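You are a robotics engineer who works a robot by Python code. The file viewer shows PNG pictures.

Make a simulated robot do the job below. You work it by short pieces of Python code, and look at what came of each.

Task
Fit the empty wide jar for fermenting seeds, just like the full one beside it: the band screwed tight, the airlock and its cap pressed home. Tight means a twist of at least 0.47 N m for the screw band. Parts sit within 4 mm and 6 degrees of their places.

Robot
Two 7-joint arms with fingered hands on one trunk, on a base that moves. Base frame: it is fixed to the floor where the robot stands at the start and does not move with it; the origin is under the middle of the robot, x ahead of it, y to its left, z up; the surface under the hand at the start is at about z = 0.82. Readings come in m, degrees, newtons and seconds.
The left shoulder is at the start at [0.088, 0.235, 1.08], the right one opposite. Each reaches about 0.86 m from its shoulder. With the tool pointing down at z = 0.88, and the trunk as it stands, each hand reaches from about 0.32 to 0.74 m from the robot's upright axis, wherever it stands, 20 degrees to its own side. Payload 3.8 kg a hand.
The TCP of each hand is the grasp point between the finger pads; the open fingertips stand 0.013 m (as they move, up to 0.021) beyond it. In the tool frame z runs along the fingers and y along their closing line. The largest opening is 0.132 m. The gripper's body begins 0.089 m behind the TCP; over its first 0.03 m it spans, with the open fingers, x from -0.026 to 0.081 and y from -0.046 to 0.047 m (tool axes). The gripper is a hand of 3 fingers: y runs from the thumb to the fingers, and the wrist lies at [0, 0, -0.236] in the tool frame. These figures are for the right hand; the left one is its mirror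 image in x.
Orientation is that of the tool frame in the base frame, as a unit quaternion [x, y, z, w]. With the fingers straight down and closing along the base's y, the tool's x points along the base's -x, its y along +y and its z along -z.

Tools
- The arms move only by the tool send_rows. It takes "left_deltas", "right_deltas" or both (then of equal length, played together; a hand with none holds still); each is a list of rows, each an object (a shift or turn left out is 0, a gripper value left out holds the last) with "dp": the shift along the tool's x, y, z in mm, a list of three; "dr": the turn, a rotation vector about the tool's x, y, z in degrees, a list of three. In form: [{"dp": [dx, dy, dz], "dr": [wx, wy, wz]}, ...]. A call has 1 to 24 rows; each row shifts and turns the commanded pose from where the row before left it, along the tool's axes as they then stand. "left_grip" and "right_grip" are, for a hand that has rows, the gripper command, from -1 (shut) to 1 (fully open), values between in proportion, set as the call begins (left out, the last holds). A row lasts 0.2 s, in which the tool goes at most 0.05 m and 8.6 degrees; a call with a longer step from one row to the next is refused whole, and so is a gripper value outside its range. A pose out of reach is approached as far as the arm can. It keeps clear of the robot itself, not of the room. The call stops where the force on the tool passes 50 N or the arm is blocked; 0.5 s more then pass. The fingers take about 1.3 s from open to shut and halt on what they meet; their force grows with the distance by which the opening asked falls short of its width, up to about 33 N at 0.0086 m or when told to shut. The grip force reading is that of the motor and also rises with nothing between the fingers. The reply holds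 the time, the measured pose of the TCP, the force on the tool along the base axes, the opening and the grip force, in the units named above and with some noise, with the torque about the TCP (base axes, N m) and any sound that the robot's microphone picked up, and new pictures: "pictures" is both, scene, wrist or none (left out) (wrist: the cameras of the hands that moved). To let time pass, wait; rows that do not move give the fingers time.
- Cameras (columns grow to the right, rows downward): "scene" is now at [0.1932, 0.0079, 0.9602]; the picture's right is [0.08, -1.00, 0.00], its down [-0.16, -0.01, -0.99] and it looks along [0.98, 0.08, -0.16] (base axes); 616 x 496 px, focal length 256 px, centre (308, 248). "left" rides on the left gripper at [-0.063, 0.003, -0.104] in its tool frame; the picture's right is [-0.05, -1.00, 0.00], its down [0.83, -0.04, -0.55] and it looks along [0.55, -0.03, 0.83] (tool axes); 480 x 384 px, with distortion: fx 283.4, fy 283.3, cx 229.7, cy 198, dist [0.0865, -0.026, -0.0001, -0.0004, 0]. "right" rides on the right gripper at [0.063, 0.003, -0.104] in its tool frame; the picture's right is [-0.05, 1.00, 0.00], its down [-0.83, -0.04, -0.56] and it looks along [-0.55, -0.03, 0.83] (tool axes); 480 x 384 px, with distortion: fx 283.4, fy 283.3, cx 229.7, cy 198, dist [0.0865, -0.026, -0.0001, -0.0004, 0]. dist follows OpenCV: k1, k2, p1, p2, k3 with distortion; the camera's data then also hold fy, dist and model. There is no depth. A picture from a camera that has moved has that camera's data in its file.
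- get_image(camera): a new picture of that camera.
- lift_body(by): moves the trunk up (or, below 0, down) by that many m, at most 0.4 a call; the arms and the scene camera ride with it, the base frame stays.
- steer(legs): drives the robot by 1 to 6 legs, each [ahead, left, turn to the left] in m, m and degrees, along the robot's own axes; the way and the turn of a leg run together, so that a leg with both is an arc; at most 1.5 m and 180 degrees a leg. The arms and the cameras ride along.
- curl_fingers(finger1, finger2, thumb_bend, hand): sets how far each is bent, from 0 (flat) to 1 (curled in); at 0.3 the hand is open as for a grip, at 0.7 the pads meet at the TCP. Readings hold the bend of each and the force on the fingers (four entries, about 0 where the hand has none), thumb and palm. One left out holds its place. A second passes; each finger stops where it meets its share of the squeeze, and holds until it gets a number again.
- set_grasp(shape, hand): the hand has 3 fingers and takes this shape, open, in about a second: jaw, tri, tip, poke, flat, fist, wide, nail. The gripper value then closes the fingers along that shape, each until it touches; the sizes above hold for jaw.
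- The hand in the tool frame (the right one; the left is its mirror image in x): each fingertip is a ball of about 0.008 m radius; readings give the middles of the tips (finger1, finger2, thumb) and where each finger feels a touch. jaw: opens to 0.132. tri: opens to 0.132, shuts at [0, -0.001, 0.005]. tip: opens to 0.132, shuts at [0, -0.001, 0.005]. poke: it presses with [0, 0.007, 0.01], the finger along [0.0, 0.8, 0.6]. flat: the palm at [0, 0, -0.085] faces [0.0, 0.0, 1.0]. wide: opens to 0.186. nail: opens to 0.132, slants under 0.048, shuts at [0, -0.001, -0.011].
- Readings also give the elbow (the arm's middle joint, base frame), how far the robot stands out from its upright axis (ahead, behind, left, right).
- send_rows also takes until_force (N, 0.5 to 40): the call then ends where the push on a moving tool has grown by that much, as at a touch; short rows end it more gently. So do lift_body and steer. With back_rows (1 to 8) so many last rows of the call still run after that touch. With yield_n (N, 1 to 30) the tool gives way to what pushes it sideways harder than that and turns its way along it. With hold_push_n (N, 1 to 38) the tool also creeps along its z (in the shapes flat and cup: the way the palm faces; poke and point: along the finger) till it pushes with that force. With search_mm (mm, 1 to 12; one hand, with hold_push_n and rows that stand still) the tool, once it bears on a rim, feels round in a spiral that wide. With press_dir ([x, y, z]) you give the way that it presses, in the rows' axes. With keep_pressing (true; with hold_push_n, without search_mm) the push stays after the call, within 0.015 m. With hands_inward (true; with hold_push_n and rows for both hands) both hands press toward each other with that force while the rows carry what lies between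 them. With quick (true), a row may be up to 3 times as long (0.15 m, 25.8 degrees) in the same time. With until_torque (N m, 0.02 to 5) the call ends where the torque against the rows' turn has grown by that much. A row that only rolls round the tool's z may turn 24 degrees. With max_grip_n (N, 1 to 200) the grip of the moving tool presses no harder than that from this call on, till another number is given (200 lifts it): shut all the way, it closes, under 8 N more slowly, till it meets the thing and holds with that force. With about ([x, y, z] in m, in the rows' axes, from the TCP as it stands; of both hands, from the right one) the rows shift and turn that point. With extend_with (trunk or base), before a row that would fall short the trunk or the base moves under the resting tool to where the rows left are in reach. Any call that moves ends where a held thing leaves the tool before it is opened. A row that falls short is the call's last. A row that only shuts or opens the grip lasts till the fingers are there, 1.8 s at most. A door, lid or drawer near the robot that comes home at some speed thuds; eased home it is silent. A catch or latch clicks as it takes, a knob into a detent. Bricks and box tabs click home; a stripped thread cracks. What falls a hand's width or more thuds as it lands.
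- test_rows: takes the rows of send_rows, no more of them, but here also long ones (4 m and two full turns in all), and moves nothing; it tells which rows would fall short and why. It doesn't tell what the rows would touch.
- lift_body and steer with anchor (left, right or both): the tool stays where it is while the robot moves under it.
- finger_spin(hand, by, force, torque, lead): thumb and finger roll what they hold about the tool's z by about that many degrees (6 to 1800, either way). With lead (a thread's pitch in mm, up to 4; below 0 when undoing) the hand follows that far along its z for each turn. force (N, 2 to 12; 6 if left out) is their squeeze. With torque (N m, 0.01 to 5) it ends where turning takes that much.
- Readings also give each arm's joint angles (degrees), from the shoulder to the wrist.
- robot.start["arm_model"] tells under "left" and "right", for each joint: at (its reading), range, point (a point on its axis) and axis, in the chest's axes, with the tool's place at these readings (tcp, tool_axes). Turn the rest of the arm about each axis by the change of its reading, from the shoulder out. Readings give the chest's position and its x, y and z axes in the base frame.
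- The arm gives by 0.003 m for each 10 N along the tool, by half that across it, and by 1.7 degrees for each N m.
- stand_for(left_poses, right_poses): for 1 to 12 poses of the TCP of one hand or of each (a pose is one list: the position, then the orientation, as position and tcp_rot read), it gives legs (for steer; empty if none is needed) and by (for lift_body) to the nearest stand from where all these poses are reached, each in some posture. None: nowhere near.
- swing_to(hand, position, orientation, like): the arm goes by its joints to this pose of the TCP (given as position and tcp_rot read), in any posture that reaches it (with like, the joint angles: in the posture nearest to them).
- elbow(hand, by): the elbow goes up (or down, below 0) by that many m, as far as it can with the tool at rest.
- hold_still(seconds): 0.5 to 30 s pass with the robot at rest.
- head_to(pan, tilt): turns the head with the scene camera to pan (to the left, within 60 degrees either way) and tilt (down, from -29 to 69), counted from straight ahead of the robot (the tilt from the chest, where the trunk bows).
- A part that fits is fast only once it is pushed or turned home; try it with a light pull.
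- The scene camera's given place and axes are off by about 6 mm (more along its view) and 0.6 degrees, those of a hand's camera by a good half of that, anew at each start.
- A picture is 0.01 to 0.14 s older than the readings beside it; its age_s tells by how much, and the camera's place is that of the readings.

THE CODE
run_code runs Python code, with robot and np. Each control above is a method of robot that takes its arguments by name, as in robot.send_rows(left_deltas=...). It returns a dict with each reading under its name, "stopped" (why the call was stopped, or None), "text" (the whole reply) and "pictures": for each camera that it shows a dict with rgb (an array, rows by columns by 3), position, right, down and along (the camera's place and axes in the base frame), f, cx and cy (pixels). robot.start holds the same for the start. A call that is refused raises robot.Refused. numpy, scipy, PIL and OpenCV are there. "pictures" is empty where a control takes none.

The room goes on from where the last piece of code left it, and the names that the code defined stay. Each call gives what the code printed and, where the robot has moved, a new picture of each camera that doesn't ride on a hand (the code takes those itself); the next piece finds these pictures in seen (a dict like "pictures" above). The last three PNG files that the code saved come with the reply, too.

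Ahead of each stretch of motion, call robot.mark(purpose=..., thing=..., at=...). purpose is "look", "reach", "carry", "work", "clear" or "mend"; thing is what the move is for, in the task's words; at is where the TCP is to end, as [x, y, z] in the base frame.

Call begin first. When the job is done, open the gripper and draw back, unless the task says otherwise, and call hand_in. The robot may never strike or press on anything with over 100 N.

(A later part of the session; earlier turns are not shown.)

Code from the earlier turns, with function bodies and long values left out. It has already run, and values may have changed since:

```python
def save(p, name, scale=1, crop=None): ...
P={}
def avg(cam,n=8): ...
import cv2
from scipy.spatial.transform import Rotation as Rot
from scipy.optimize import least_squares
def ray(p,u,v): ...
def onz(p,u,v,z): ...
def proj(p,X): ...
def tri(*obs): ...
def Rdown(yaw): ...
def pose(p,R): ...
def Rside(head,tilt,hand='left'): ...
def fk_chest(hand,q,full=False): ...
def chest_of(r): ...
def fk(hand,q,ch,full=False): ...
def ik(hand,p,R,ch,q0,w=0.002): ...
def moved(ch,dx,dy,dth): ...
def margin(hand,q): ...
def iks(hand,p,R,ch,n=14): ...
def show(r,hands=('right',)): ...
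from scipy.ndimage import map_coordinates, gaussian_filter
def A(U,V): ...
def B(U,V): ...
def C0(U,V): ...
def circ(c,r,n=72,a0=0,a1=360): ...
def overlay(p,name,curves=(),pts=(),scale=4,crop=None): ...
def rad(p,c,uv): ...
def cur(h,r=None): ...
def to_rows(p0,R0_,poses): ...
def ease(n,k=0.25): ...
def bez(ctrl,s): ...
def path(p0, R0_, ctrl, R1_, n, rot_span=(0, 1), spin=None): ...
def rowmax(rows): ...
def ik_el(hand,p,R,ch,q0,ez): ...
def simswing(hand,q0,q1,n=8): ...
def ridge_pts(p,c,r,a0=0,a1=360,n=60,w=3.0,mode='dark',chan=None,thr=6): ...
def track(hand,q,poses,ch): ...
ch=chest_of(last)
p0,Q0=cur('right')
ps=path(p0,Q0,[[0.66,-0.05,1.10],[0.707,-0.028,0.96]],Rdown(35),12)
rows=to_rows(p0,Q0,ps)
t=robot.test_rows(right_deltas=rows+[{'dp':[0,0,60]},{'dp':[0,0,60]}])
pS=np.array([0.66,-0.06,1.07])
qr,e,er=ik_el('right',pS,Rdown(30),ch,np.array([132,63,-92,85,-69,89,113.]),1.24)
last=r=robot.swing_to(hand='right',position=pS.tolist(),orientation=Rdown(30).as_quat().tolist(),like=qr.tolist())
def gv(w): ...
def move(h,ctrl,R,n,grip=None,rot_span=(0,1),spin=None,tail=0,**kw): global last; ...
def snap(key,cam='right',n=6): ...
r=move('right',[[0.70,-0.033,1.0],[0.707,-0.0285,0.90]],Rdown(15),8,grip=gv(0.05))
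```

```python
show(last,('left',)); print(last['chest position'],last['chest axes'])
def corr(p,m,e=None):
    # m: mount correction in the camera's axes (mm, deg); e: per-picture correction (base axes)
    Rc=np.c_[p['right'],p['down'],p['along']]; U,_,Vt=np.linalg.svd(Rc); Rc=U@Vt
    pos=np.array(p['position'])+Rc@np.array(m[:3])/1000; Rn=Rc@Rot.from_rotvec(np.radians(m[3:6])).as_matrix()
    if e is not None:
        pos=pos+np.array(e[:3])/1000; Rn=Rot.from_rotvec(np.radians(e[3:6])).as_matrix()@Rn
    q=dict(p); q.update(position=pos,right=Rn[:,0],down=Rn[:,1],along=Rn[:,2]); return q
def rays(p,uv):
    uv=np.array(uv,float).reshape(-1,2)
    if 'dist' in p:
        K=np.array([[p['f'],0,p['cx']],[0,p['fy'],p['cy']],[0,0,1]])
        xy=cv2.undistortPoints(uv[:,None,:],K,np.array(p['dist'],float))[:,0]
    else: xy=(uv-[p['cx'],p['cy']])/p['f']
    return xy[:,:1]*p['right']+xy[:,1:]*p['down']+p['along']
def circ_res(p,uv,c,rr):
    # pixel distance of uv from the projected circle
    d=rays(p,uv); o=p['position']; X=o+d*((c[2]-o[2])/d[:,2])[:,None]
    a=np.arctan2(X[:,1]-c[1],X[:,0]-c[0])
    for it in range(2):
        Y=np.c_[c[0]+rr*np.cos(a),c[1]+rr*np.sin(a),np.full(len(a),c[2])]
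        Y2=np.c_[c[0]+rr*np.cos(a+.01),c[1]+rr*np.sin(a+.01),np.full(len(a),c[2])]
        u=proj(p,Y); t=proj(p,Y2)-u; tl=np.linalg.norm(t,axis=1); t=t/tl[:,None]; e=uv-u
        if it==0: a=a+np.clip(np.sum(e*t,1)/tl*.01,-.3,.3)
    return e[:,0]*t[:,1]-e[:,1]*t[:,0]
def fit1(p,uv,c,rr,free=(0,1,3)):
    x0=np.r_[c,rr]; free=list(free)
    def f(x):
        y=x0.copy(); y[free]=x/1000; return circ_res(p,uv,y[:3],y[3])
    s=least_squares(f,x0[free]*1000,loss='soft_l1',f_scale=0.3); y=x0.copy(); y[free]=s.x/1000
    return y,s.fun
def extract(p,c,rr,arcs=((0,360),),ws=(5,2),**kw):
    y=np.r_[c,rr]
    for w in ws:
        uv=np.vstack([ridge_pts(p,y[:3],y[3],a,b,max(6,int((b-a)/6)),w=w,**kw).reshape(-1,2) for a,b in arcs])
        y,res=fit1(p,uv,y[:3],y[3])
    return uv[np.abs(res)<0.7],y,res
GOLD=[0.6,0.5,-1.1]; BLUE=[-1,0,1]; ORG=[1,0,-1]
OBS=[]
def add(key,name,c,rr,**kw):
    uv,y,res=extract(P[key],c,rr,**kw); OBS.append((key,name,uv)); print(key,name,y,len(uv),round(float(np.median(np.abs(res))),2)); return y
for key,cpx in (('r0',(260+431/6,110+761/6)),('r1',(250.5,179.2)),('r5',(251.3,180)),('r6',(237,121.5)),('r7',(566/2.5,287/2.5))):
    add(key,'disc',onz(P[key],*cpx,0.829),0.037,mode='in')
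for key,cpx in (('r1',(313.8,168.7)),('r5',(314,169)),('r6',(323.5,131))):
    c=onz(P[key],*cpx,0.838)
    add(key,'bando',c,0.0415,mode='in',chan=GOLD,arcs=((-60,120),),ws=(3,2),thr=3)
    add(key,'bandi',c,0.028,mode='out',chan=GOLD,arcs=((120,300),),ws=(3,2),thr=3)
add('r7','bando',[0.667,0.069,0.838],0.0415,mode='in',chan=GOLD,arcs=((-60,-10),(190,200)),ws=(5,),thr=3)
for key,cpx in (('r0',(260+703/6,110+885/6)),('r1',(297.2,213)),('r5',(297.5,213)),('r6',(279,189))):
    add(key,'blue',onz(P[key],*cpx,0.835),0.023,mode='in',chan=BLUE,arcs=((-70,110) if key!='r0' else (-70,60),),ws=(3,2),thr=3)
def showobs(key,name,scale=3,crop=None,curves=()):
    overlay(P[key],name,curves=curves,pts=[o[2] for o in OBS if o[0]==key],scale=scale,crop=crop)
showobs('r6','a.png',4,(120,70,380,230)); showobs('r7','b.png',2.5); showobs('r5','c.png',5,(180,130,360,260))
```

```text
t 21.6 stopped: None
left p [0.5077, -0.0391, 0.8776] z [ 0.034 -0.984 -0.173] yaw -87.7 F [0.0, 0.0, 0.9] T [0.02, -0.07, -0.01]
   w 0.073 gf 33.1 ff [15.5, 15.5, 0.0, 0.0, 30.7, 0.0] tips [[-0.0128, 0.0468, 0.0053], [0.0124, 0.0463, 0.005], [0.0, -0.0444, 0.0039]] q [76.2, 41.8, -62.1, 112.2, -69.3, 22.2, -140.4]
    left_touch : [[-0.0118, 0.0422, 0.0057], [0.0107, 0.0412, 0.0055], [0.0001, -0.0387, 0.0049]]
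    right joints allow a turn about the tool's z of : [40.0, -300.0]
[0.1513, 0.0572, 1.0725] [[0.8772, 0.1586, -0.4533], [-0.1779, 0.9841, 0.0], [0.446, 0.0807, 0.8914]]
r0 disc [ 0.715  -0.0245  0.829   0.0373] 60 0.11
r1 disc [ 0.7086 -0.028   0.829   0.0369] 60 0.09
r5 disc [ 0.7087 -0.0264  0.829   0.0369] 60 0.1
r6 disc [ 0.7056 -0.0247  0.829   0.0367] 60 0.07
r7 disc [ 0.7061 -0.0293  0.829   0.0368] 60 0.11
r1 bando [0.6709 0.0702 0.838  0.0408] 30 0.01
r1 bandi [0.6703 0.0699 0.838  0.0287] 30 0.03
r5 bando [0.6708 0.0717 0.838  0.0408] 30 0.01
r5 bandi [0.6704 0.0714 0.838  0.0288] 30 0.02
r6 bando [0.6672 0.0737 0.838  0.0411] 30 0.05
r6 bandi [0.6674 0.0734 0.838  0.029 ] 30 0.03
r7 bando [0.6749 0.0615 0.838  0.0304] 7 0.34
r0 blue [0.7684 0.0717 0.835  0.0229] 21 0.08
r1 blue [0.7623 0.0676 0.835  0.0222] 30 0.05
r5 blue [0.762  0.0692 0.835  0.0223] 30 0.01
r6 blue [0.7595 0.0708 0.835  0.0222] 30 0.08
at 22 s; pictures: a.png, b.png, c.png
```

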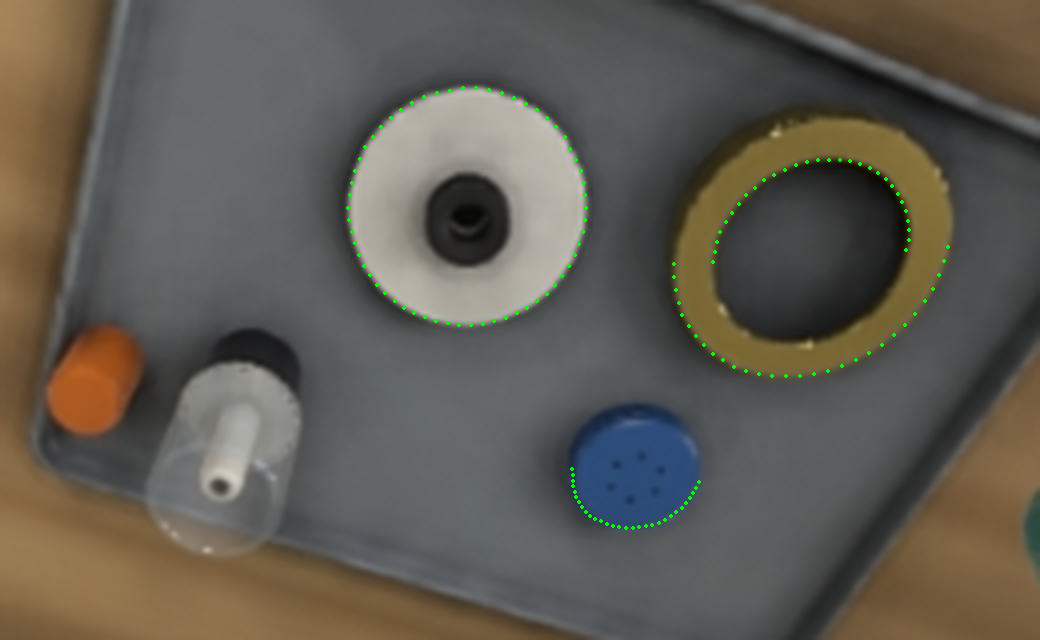

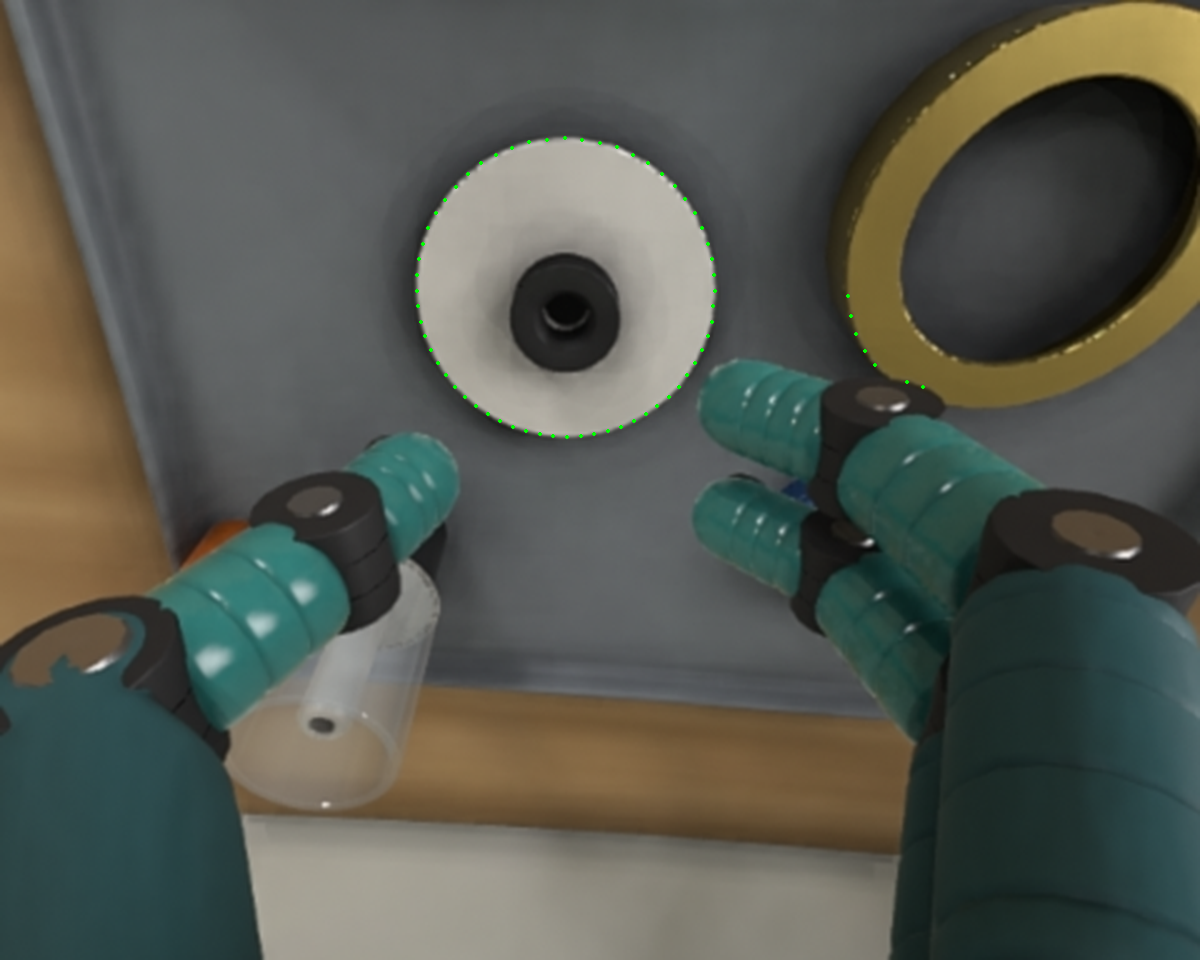

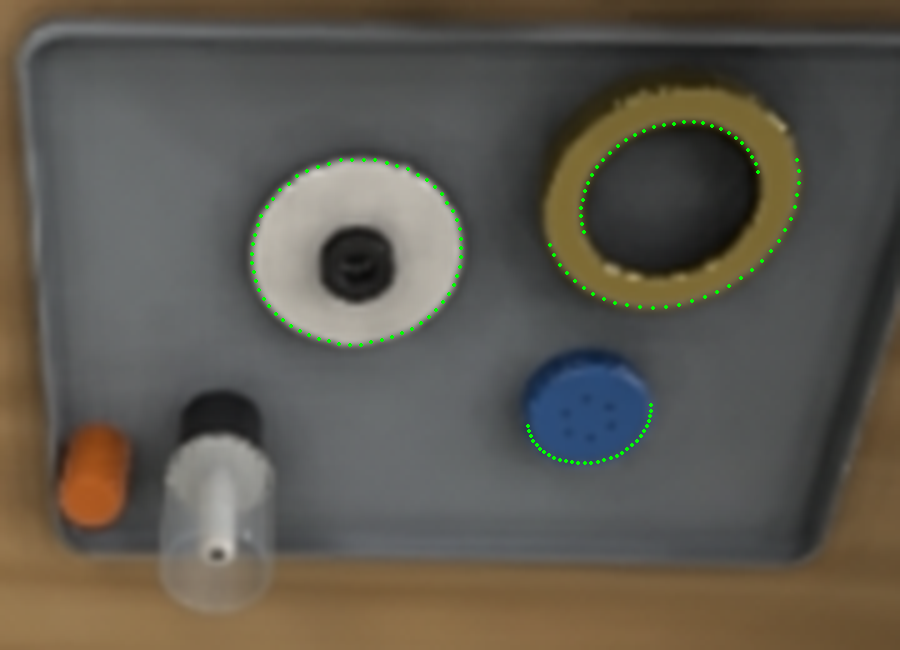

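```python
OBS=[o for o in OBS if not (o[0]=='r7' and o[1]=='bando')]
c=np.array([0.668,0.069,0.838])
add('r7','bando',c,0.041,mode='in',chan=GOLD,arcs=((5,50),),ws=(6,),thr=3)
add('r7','bandi',c,0.029,mode='out',chan=GOLD,arcs=((170,300),),ws=(6,3),thr=3)
for key,cpx in (('r1',(250.5,182.5)),('r5',(251.5,183.3)),('r6',(237,126)),('r7',(566/2.5,319/2.5))):
    add(key,'grom',onz(P[key],*cpx,0.841),0.0125,mode='out',arcs=((-75,100),),ws=(3,2))
for key,cpx in (('r0',(260+168/6,110+1037/6)),('r1',(180+101/6,130+598/6)),('r5',(180+92/5,130+500/5)),('r6',(120+85/4,70+398/4))):
    add(key,'float',onz(P[key],*cpx,0.862),0.011,mode='in',chan=ORG,arcs=((-90,80),),ws=(2,1.5),thr=3)
PT=[]
def dark_pt(key,u,v,w=3):
    g=P[key]['rgb'].astype(float).mean(2); u0,v0=int(u),int(v); pa=g[v0-w:v0+w+1,u0-w:u0+w+1]
    sub=cv2.resize(pa,None,fx=10,fy=10,interpolation=cv2.INTER_CUBIC); sub=gaussian_filter(sub,4)[10:-10,10:-10]
    i,j=np.unravel_index(np.argmin(sub),sub.shape); return np.array([u0-w+(j+10.5)/10,v0-w+(i+10.5)/10])
for key,u,v in (('r0',260+335/6,110+1102/6),('r1',180+252/6,130+661/6),('r5',180+217/5,130+553/5),('r6',120+220/4,70+486/4),('r7',322/2.5,725/2.5)):
    PT.append((key,'tube',dark_pt(key,u,v,2) if key!='r7' else np.array([u,v])))
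INIT={'disc':[0.707,-0.028,0.829,0.037],'grom':[0.707,-0.028,0.841,0.0125],'bando':[0.669,0.07,0.838,0.041],'bandi':[0.669,0.07,0.838,0.029],'blue':[0.762,0.068,0.835,0.0222],'float':[0.803,-0.111,0.862,0.011],'tube':[0.784,-0.067,0.906,0]}
TIE=[('disc','grom',(0,1)),('bando','bandi',(0,1,2))]
def camof(k): return {'r':'right','s':'scene','l':'left'}[k[0]]
MNT={c:np.zeros(6) for c in ('right','scene','left')}; PE={}
EXTRA=[]
def bundle(verbose=True):
    names=sorted({o[1] for o in OBS}|{o[1] for o in PT}); keys=sorted({o[0] for o in OBS}|{o[0] for o in PT}); cams=['right','scene','left']
    x0=np.r_[np.concatenate([MNT[c] for c in cams]),np.concatenate([PE.get(k,np.zeros(6)) for k in keys]),np.concatenate([np.array(INIT[n],float)*1000 for n in names])]
    def un(x):
        M={c:x[6*i:6*i+6] for i,c in enumerate(cams)}; o=18
        E={k:x[o+6*i:o+6*i+6] for i,k in enumerate(keys)}; o+=6*len(keys)
        G={n:x[o+4*i:o+4*i+4]/1000 for i,n in enumerate(names)}; return M,E,G
    def f(x,rep=False):
        M,E,G=un(x); Cm={k:corr(P[k],M[camof(k)],E[k]) for k in keys}; out=[]
        for k,n,uv in OBS:
            e=circ_res(Cm[k],uv,G[n][:3],G[n][3]); out.append(e/0.3*np.sqrt(min(1,6/len(uv))))
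            if rep and np.sqrt(np.mean(e**2))>0.35: print('  res',k,n,round(float(np.sqrt(np.mean(e**2))),2))
        for k,n,uv in PT:
            e=proj(Cm[k],G[n][:3])[0]-uv; out.append(e/0.4)
            if rep and np.linalg.norm(e)>0.6: print('  res',k,n,e)
        for n in names: out.append([(G[n][3]-INIT[n][3])/0.05]); out.append((G[n][:3]-INIT[n][:3])/0.2)
        for c in cams: out.append(M[c]/(np.r_[4,4,6,.5,.5,.5] if c=='scene' else np.r_[2.5,2.5,3.5,.3,.3,.3]))
        for k in keys: out.append(E[k]/np.r_[.7,.7,.7,.15,.15,.15]/(2 if k in('r0','scene','s2') else 1))
        for a,b,ix in TIE:
            if a in G and b in G: out.append((G[a]-G[b])[list(ix)]/0.0001)
        for fn in EXTRA: out.append(fn(M,E,G))
        return np.concatenate(out)
    s=least_squares(f,x0,loss='soft_l1',f_scale=2,max_nfev=30); M,E,G=un(s.x)
    cov=np.linalg.pinv(s.jac.T@s.jac); Ms,Es,Gs=un(np.sqrt(np.diag(cov)))
    MNT.update(M); PE.update(E); INIT.update(G)
    if verbose:
        f(s.x,True); print('cost',round(s.cost,1))
        for c in cams:
            if any(camof(k)==c for k in keys): print(c,np.round(M[c],2),'+-',np.round(Ms[c],2))
        for n in names: print(n,G[n],'+-',np.round(Gs[n]*1000,1))
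        print({k:np.round(E[k],2).tolist() for k in keys[-4:]})
    return G
def CP(k): return corr(P[k],MNT[camof(k)],PE.get(k))
G=bundle()
```

```text
r7 bando [0.6674 0.0699 0.838  0.0413] 7 0.03
r7 bandi [0.6675 0.0695 0.838  0.0296] 21 0.07
r1 grom [ 0.7077 -0.0285  0.841   0.0128] 29 0.01
r5 grom [ 0.7078 -0.0269  0.841   0.0128] 29 0.09
r6 grom [ 0.7052 -0.0252  0.841   0.0129] 29 0.01
r7 grom [ 0.7055 -0.0295  0.841   0.013 ] 29 0.09
r0 float [ 0.8077 -0.1107  0.862   0.011 ] 28 0.02
r1 float [ 0.805  -0.1111  0.862   0.0101] 28 0.06
r5 float [ 0.8051 -0.1095  0.862   0.0101] 28 0.07
r6 float [ 0.803  -0.1079  0.862   0.0104] 28 0.07
cost 15.8
right [ 0.13 -1.75 -2.47  0.32 -0.33 -0.21] +- [2.08 2.47 3.48 0.16 0.17 0.27]
bandi [0.6633 0.0655 0.8425 0.0286] +- [2.5 2.2 3.6 0.2]
bando [0.6633 0.0655 0.8425 0.0402] +- [2.5 2.2 3.7 0.2]
blue [0.7556 0.0643 0.8358 0.0222] +- [2.8 2.4 3.9 0.3]
disc [ 0.7019 -0.0308  0.8318  0.0364] +- [2.6 2.3 3.7 0.2]
float [ 0.8047 -0.1136  0.8559  0.0106] +- [3.1 2.4 4.  0.2]
grom [ 0.7019 -0.0309  0.842   0.013 ] +- [2.6 2.3 3.7 0.2]
tube [ 0.7853 -0.0682  0.8983  0.    ] +- [ 2.8  2.4  3.7 50. ]
{'r1': [0.15, 0.28, -0.12, 0.07, 0.0, 0.07], 'r5': [0.05, -0.09, -0.05, -0.0, 0.01, -0.07], 'r6': [0.08, -0.67, -0.01, -0.13, -0.02, 0.02], 'r7': [-0.12, 0.5, 0.17, 0.0, 0.0, -0.04]}
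at 22 s; pictures: none, as the robot has not moved
```

```python
P['r0']['read']=robot.start
def cam_in_tool(p,h='right'):
    t,Q=cur(h,p['read']); Qi=Q.inv()
    return Qi.apply(np.array(p['position'])-t), Qi.apply(np.array([p['right'],p['down'],p['along']]))
cs=[cam_in_tool(P[k]) for k in ('r0','r6','r7')]
for c_ in cs: print(c_[0],c_[1].ravel())
CT=dict(P['r7']); CT['position']=np.mean([c_[0] for c_ in cs],0); ax=np.mean([c_[1] for c_ in cs],0); CT['right'],CT['down'],CT['along']=ax
def toolcam(p,m=None):
    q=dict(CT); q['rgb']=p['rgb']; return corr(q,MNT['right'] if m is None else m)
def ball_sil(pc,c,rr,n=72):
    d=c-pc['position']; L=np.linalg.norm(d); d=d/L; a=np.cross(d,pc['down']); a/=np.linalg.norm(a); b=np.cross(d,a)
    an=np.linspace(0,2*np.pi,n,endpoint=False); return c-d*rr*rr/L+rr*np.sqrt(1-(rr/L)**2)*(np.cos(an)[:,None]*a+np.sin(an)[:,None]*b)
for k,nm in (('r7','a.png'),('r6','b.png')):
    pc=toolcam(P[k],np.zeros(6)); tips=np.array(P[k]['read']['right_fingertips'])
    overlay(pc,nm,curves=[ball_sil(pc,t_,0.008) for t_ in tips],scale=(7 if k=='r7' else 3.3),crop=((130,130,340,260) if k=='r7' else (20,120,460,260)))
```

```text
[ 0.0627  0.004  -0.1052] [-0.0533  0.9985  0.0018 -0.8305 -0.0433 -0.5554 -0.5546 -0.0312  0.8315]
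[ 0.0615  0.0043 -0.1039] [-0.0522  0.9986 -0.0015 -0.83   -0.0442 -0.5559 -0.5552 -0.0279  0.8313]
[ 0.0621  0.0041 -0.1022] [-0.0508  0.9987  0.0004 -0.8324 -0.0421 -0.5526 -0.552  -0.0283  0.8334]
at 22 s; pictures: a.png, b.png
```

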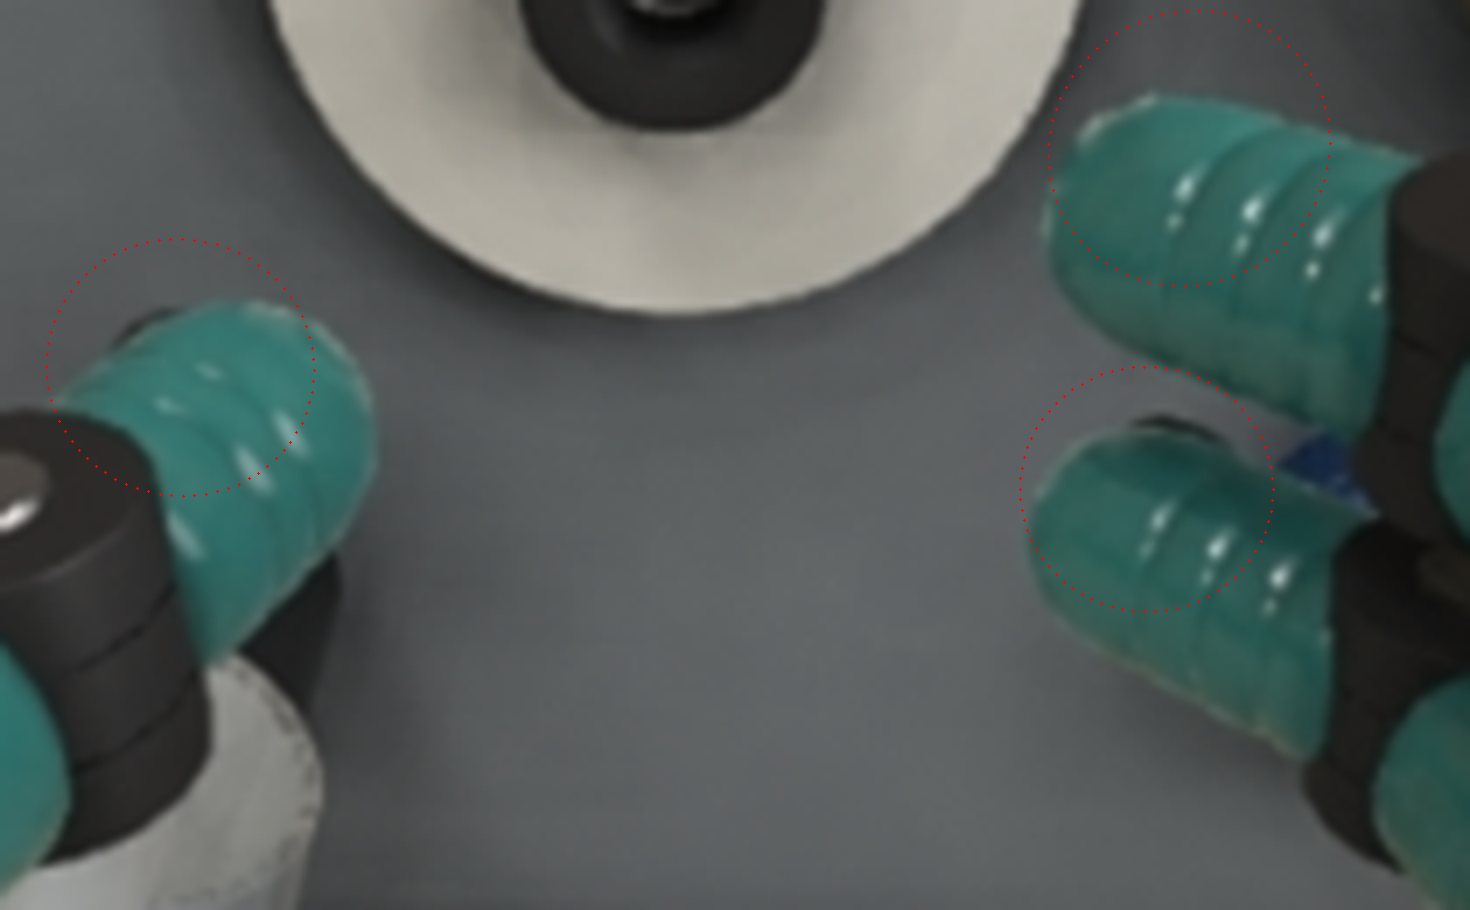

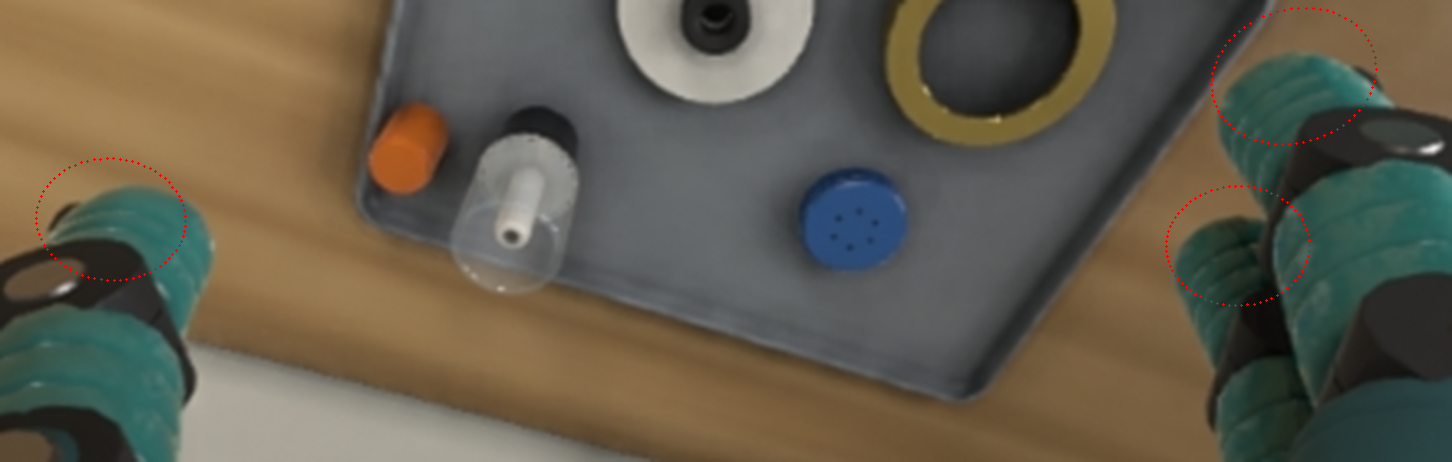

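```python
CT['position']=np.array([0.0627,0.0034,-0.104])
TEAL=[-1,0.6,0.4]
def edge_along(p,pts,nn,w,chan,sign=-1,thr=2):
    g=gaussian_filter(p['rgb'].astype(float)@np.array(chan,float),0.5); s=np.arange(-w,w+.01,0.1); out=[]
    for u,d in zip(pts,nn):
        q=u+s[:,None]*d; v=map_coordinates(g,[q[:,1]-0.5,q[:,0]-0.5],order=3,mode='nearest',prefilter=False); sc=np.gradient(v,0.1)*sign; i=np.argmax(sc)
        if 0<i<len(s)-1 and sc[i]>thr: out.append(q[i])
    return np.array(out)
BALL=[]
m0=np.array([-1,-3.3,-2.5,.32,-.33,-.2])
for k,arcs in (('r7',[(150,255),(150,250),(-80,25)]),('r6',[(180,270),(180,260),(-90,10)])):
    pc=toolcam(P[k],m0); tips=np.array(P[k]['read']['right_fingertips']); allp=[]
    if k=='r6': tips=np.array([[0.012,0.074,0.005],[-0.012,0.074,0.005],[0,-0.075,0.004]])*0.5+tips*0.5
    for t_,(a,b) in zip(tips,arcs):
        uv=proj(pc,ball_sil(pc,t_,0.008,90)); cc=proj(pc,t_)[0]; nn=uv-cc; an=np.degrees(np.arctan2(nn[:,1],nn[:,0])); sel=((an-a)%360)<(b-a)
        nn/=np.linalg.norm(nn,axis=1)[:,None]
        e=edge_along(P[k],uv[sel],nn[sel],4,TEAL); BALL.append((t_,e)); allp.append(e)
    overlay(pc,'a.png' if k=='r7' else 'b.png',curves=[ball_sil(pc,t_,0.008) for t_ in tips],pts=allp,scale=(7 if k=='r7' else 3.3),crop=((130,130,340,260) if k=='r7' else (20,120,460,260)))
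def ball_res(m,rr):
    pc=corr(CT,m); out=[]
    for t_,e in BALL:
        d=rays(pc,e); d/=np.linalg.norm(d,axis=1)[:,None]; v=t_-pc['position']; out.append((np.linalg.norm(np.cross(d,v),axis=1)-rr)*1000)
    return out
def fb(x): return np.r_[np.concatenate([e/0.4*np.sqrt(2/len(e)) for e in ball_res(x[:6],x[6]/1000)]),(x[3:6]-MNT['right'][3:])/[.16,.17,.27]]
s=least_squares(fb,np.r_[m0,8]); print(s.x,s.cost,np.sqrt(np.diag(np.linalg.inv(s.jac.T@s.jac)))); print([np.round(e.mean(),2) for e in ball_res(s.x[:6],s.x[6]/1000)])
```

```text
[-0.6542 -3.9011 -0.289   0.2995 -0.2801 -0.2901  9.1259] 4.8655556324535585 [0.4504 0.5043 0.8397 0.1591 0.1634 0.1714 0.3196]
[np.float64(-0.01), np.float64(0.12), np.float64(0.23), np.float64(-0.31), np.float64(0.16), np.float64(-0.19)]
at 22 s; pictures: a.png, b.png
```

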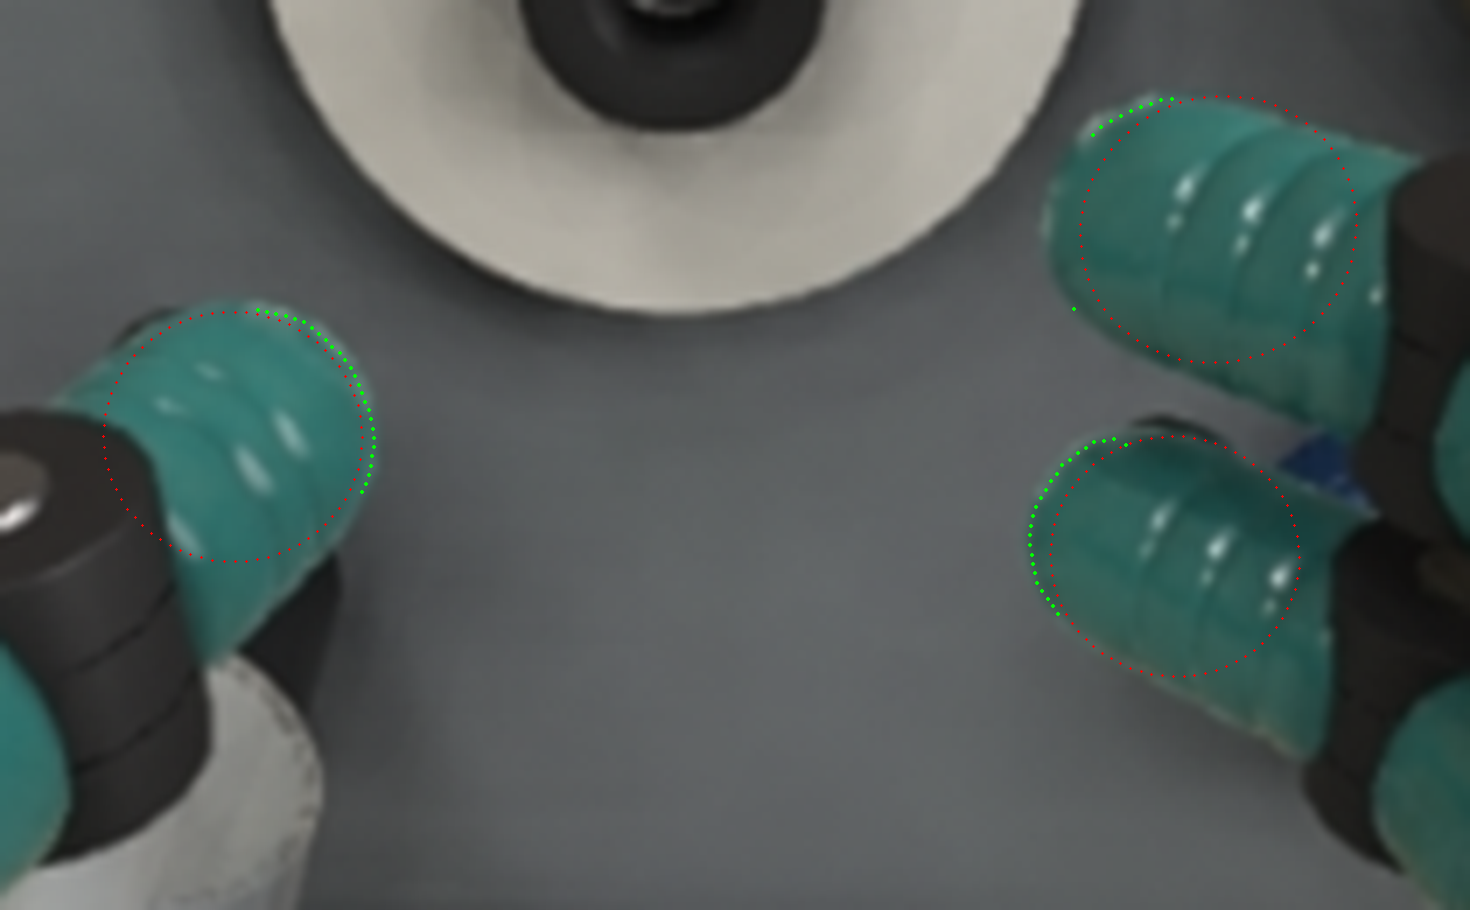

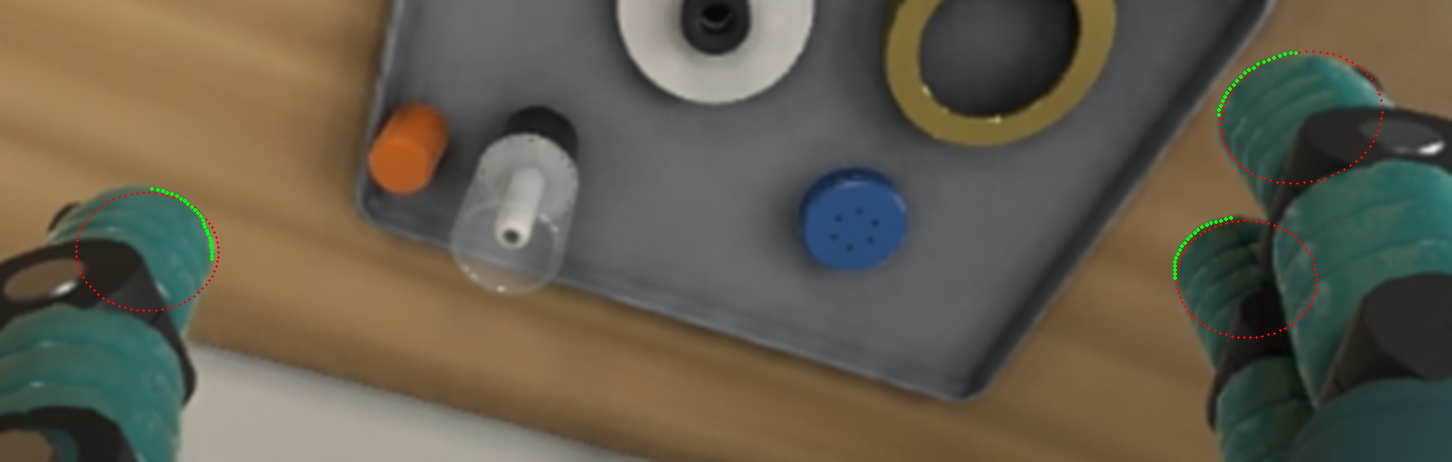

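```python
def ballprior(M,E,G):
    m=M['right']
    # pixel shift at the tips' range (about 0.125 m) and range scale
    return np.array([((m[0]+m[4]*2.18)-(-0.65-0.28*2.18))/0.5, ((m[1]-m[3]*2.18)-(-3.7-0.3*2.18))/0.7, (m[2]+1.0)/1.5])
EXTRA[:]=[ballprior]
G=bundle()
def tcp_from_cam(p):
    Rc=np.c_[p['right'],p['down'],p['along']]; Rt=np.c_[CT['right'],CT['down'],CT['along']]
    Q=Rot.from_matrix(Rc@np.linalg.inv(Rt)); return np.array(p['position'])-Q.apply(CT['position']),Q
t_,Q_=tcp_from_cam(P['r7']); print(t_,Q_.apply([0,0,1]),last['right_position'],fk('right',last['right_joint angles'],chest_of(last))[0])
g_=robot.get_image(camera='right'); print(g_.keys())
pc=CP('r7'); d=G['disc']
overlay(pc,'a.png',curves=[circ(d[:3],d[3]),circ(G['grom'][:3],G['grom'][3]),circ(d[:3],G['grom'][3]),circ(G['grom'][:3],0.006)],scale=7,crop=(160,45,295,185))
```

```text
cost 16.1
right [-0.47 -3.51 -1.17  0.33 -0.35 -0.19] +- [0.61 0.77 1.36 0.16 0.17 0.26]
bandi [0.6628 0.0647 0.8404 0.0286] +- [1.3 1.  1.7 0.2]
bando [0.6628 0.0647 0.8404 0.0403] +- [1.3 1.  1.7 0.2]
blue [0.7551 0.0635 0.8337 0.0222] +- [1.7 1.3 2.1 0.3]
disc [ 0.7013 -0.0316  0.8297  0.0364] +- [1.3 1.  1.7 0.2]
float [ 0.804  -0.1144  0.8538  0.0106] +- [1.9 1.1 2.3 0.2]
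grom [ 0.7013 -0.0317  0.8398  0.013 ] +- [1.3 1.  1.7 0.2]
tube [ 0.7847 -0.069   0.8961  0.    ] +- [ 1.5  1.   1.7 50. ]
{'r1': [0.18, 0.28, -0.11, 0.07, -0.0, 0.07], 'r5': [0.06, -0.1, -0.04, -0.0, 0.0, -0.07], 'r6': [0.01, -0.63, 0.0, -0.12, -0.01, 0.03], 'r7': [-0.1, 0.48, 0.13, 0.0, -0.0, -0.04]}
[ 0.7089 -0.0266  0.8989] [ 0.0019 -0.0021 -1.    ] [0.7087, -0.0274, 0.9008] [ 0.7088 -0.027   0.901 ]
dict_keys(['stopped', 'text', 'taken', 'pictures'])
at 22 s; pictures: a.png
```

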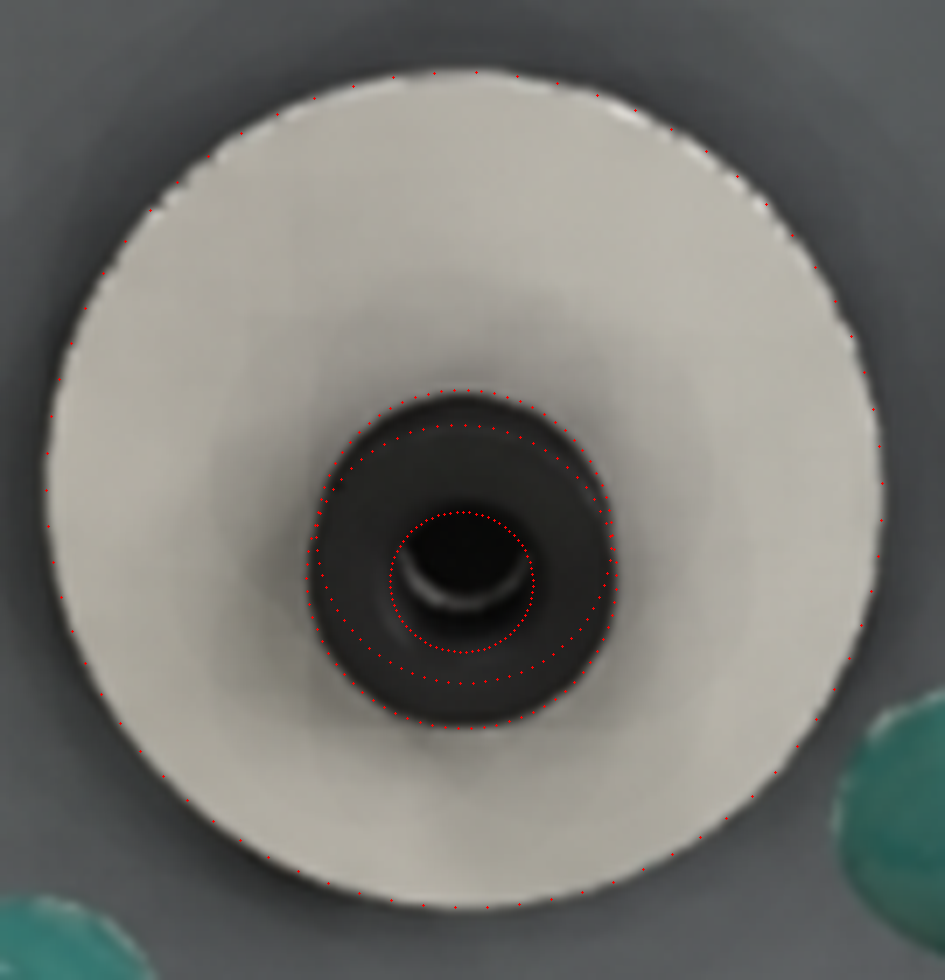

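```python
Qd=Rdown(15)
pD=np.array([0.7013,-0.0316,0.851])-0.0014*Qd.apply([0,1,0])
r=move('right',[pD+[0,0,0.02],pD],Qd,5,grip=gv(0.041))
show(r)
snap('r8'); save(P['r8'],'r.png',2.5)
pc=CP('r8'); y=add('r8','disc',G['disc'][:3]+[0.003,0.002,0],0.0364,mode='in',arcs=((-20,45),(140,240)),ws=(6,2))
t_,Q_=tcp_from_cam(P['r8']); print('tcp from cam',t_,Q_.apply([0,0,1]))
y,res=fit1(pc,OBS[-1][2],G['disc'][:3],0.0364,free=(0,1,2)); print(y,'in tool',Q_.inv().apply(y[:3]-t_))
showobs('r8','r.png',2.5)
```

```text
t 23.1 stopped: None
right p [0.7002, -0.0332, 0.8504] z [ 0.004 -0.001 -1.   ] yaw 14.8 F [0.1, -0.2, 0.4] T [0.0, 0.02, -0.01]
   w 0.0414 gf 0.0 ff [0.0, 0.0, 0.1, 0.1, 0.0, 0.0] tips [[0.012, 0.0284, 0.0049], [-0.0119, 0.0297, 0.0061], [0.0003, -0.029, 0.0039]] q [121.9, 62.7, -95.6, 90.4, -76.4, 76.5, 136.5]
    left_touch : [[-0.012, 0.0421, 0.006], [0.0109, 0.0422, 0.0061], [0.0005, -0.0394, 0.0052]]
    right joints allow a turn about the tool's z of : [40.0, -310.0]
r8 disc [ 0.7053 -0.0289  0.8297  0.0375] 26 0.15
tcp from cam [ 0.699  -0.0334  0.8499] [ 0.0012  0.0004 -1.    ]
[ 0.6996 -0.0316  0.8315  0.0364] in tool [-0.001   0.0016  0.0183]
at 23 s; pictures: scene, r.png
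```

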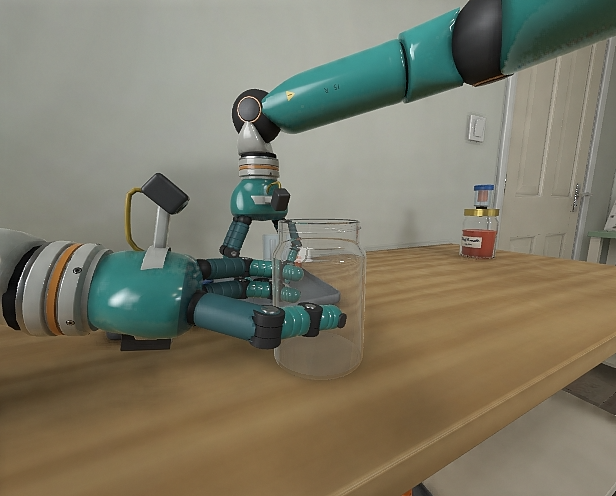

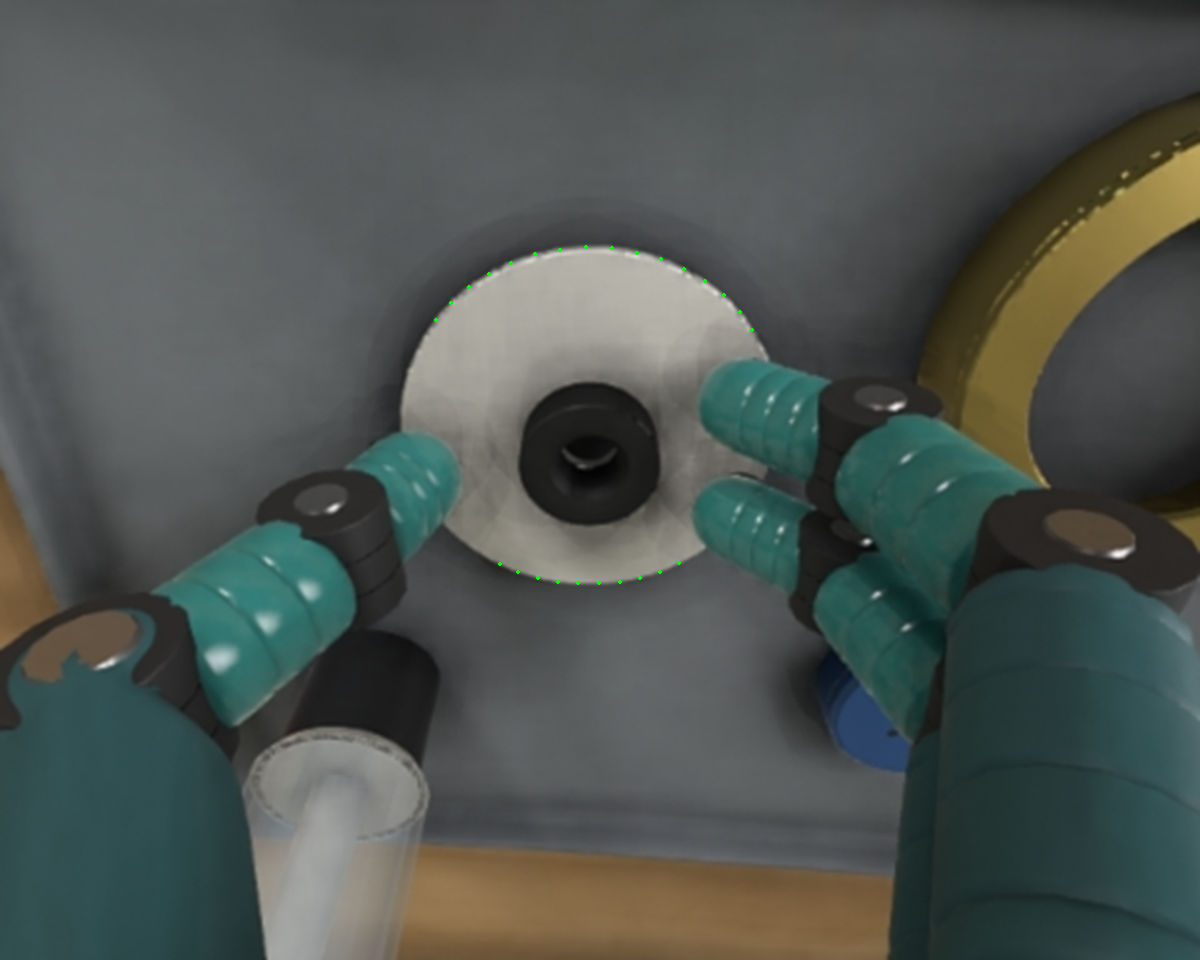

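```python
last=r=robot.send_rows(right_deltas=[{'dp':[-0.2,0,2]},{'dp':[-0.2,0,2]},{'dp':[0,0,1]},{'dp':[0,0,1]},{'dp':[0,0,1]},{'dp':[0,0,1]},{'dp':[0,0,1]}],until_force=2.0)
show(r)
```

```text
t 24.3 stopped: stopped in row 4 (right hand): the force on the tool changed by as much as was asked; the commanded pose now lies on the row's line, as far along as the tool got
right p [0.7002, -0.0331, 0.8473] z [ 0.002  0.    -1.   ] yaw 14.8 F [0.8, 0.1, 0.2] T [0.03, -0.05, 0.0]
   w 0.0414 gf 0.0 ff [0.4, 0.2, 0.1, 0.0, 0.0, 0.0] tips [[0.012, 0.0284, 0.0049], [-0.0119, 0.0297, 0.0061], [0.0003, -0.029, 0.0039]] q [121.6, 62.6, -95.6, 90.3, -76.5, 76.2, 136.5]
    left_touch : [[-0.0127, 0.0421, 0.0061], [0.0105, 0.0423, 0.0055], [-0.0004, -0.0391, 0.0061]]
    right_touch : [[0.012, 0.0274, 0.0141], None, None]
    right joints allow a turn about the tool's z of : [40.0, -310.0]
    stopped in row 4 (right hand) : the force on the tool changed by as much as was asked; the commanded pose now lies on the row's line, as far along as the tool got
at 24 s; pictures: scene
```

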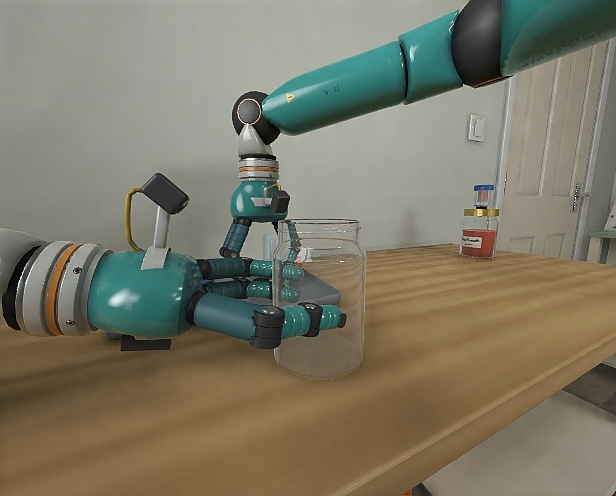

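```python
last=r=robot.send_rows(right_deltas=[{'dp':[0,0,0.7]},{},{},{},{}],right_grip=-1,max_grip_n=12)
show(r)
snap('r9'); save(P['r9'],'r.png',2.5)
```

```text
t 26.0 stopped: None
right p [0.7009, -0.0324, 0.8468] z [ 0.004 -0.001 -1.   ] yaw 14.9 F [0.8, -0.6, 2.2] T [-0.01, -0.02, -0.01]
   w 0.0179 gf 12.0 ff [5.8, 7.0, 0.0, 0.0, 11.8, 0.1] tips [[0.0119, 0.0161, 0.0046], [-0.0124, 0.0174, 0.0053], [-0.0002, -0.017, 0.0037]] q [121.6, 62.5, -95.6, 90.2, -76.6, 76.2, 136.4]
    left_mean force : [0.02, -0.1, 0.61]
    left_touch : [[-0.0113, 0.0424, 0.0056], [0.0108, 0.0425, 0.0062], [-0.0002, -0.0397, 0.0048]]
    right_mean force : [0.16, -0.37, 2.77]
    right_touch : [[0.0091, 0.0126, 0.0057], [-0.0092, 0.012, 0.0056], [-0.0002, -0.0115, 0.0054]]
    right joints allow a turn about the tool's z of : [40.0, -310.0]
at 26 s; pictures: scene, r.png
```

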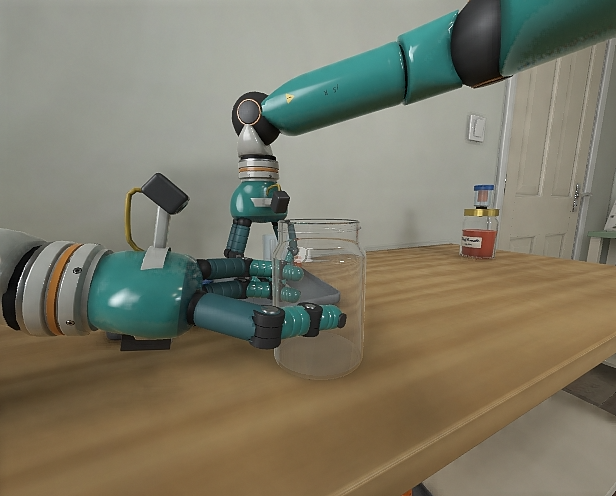

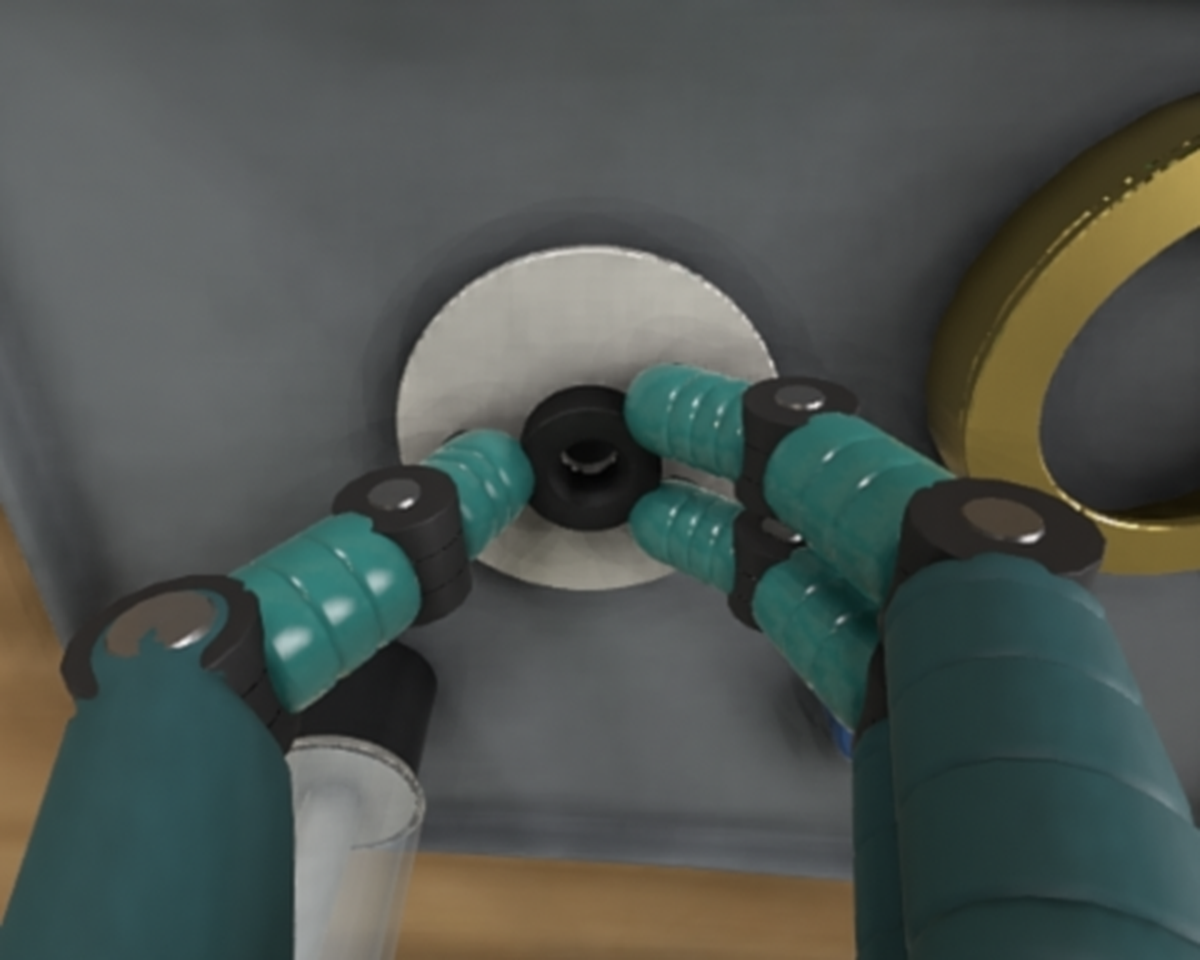

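```python
robot.mark(purpose="carry", thing="lid disc with grommet", at=[0.508,-0.048,0.96])
p0,Q0=cur('right')
r=move('right',[p0+[0,0,0.006],p0+[0,0,0.03]],Q0,4)
show(r)
snap('r10'); save(P['r10'],'r.png',2.5)
def tool_circ_res(pc,uv,c,rr,tilt):
    # circle given in the tool frame with a small tilt (deg about tool x, y)
    Rm=Rot.from_rotvec(np.radians([tilt[0],tilt[1],0])).as_matrix()
    q=dict(pc); q['position']=Rm.T@(pc['position']-c)
    for k in ('right','down','along'): q[k]=Rm.T@pc[k]
    return circ_res(q,uv,np.zeros(3),rr)
for k in ('r9','r10'):
    pc=toolcam(P[k])
    uv,y,res=extract(pc,[0,0.002,0.0145],0.0364,arcs=((-85,55),(140,212)),ws=(6,2),mode='in')
    s=least_squares(lambda x:tool_circ_res(pc,uv,x[:3]/1000,0.0364,x[3:5]),[0,2,14.5,0,0]); print(k,s.x,len(uv),np.std(s.fun))
    print(fit1(pc,uv,y[:3],0.0364,free=(0,1,2))[0])
overlay(pc,'r.png',pts=[uv],scale=2.5)
```

```text
t 27.2 stopped: None
right p [0.7018, -0.033, 0.8778] z [ 0.002  0.    -1.   ] yaw 14.8 F [0.2, 0.0, 0.0] T [-0.01, 0.01, -0.02]
   w 0.0178 gf 12.5 ff [5.5, 5.8, 0.1, 0.0, 10.9, 0.0] tips [[0.0119, 0.0163, 0.0044], [-0.0124, 0.0174, 0.0053], [-0.0002, -0.017, 0.0037]] q [124.1, 63.3, -94.2, 89.7, -74.8, 79.6, 135.8]
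    left_touch : [[-0.0118, 0.0417, 0.0066], [0.0111, 0.0428, 0.0062], [0.0001, -0.0383, 0.0053]]
    right_touch : [[0.0087, 0.012, 0.0046], [-0.009, 0.012, 0.0049], [-0.0004, -0.0105, 0.0039]]
    right joints allow a turn about the tool's z of : [40.0, -310.0]
r9 [-0.3693  1.5762 16.1058  0.0831 -0.7862] 33 0.11038017444809149
[-0.0002  0.0017  0.0155  0.0364]
r10 [-0.2929  1.647  16.2836  0.5275 -1.0317] 33 0.13407306594980678
[-0.      0.0018  0.0154  0.0364]
at 27 s; pictures: scene, r.png
```

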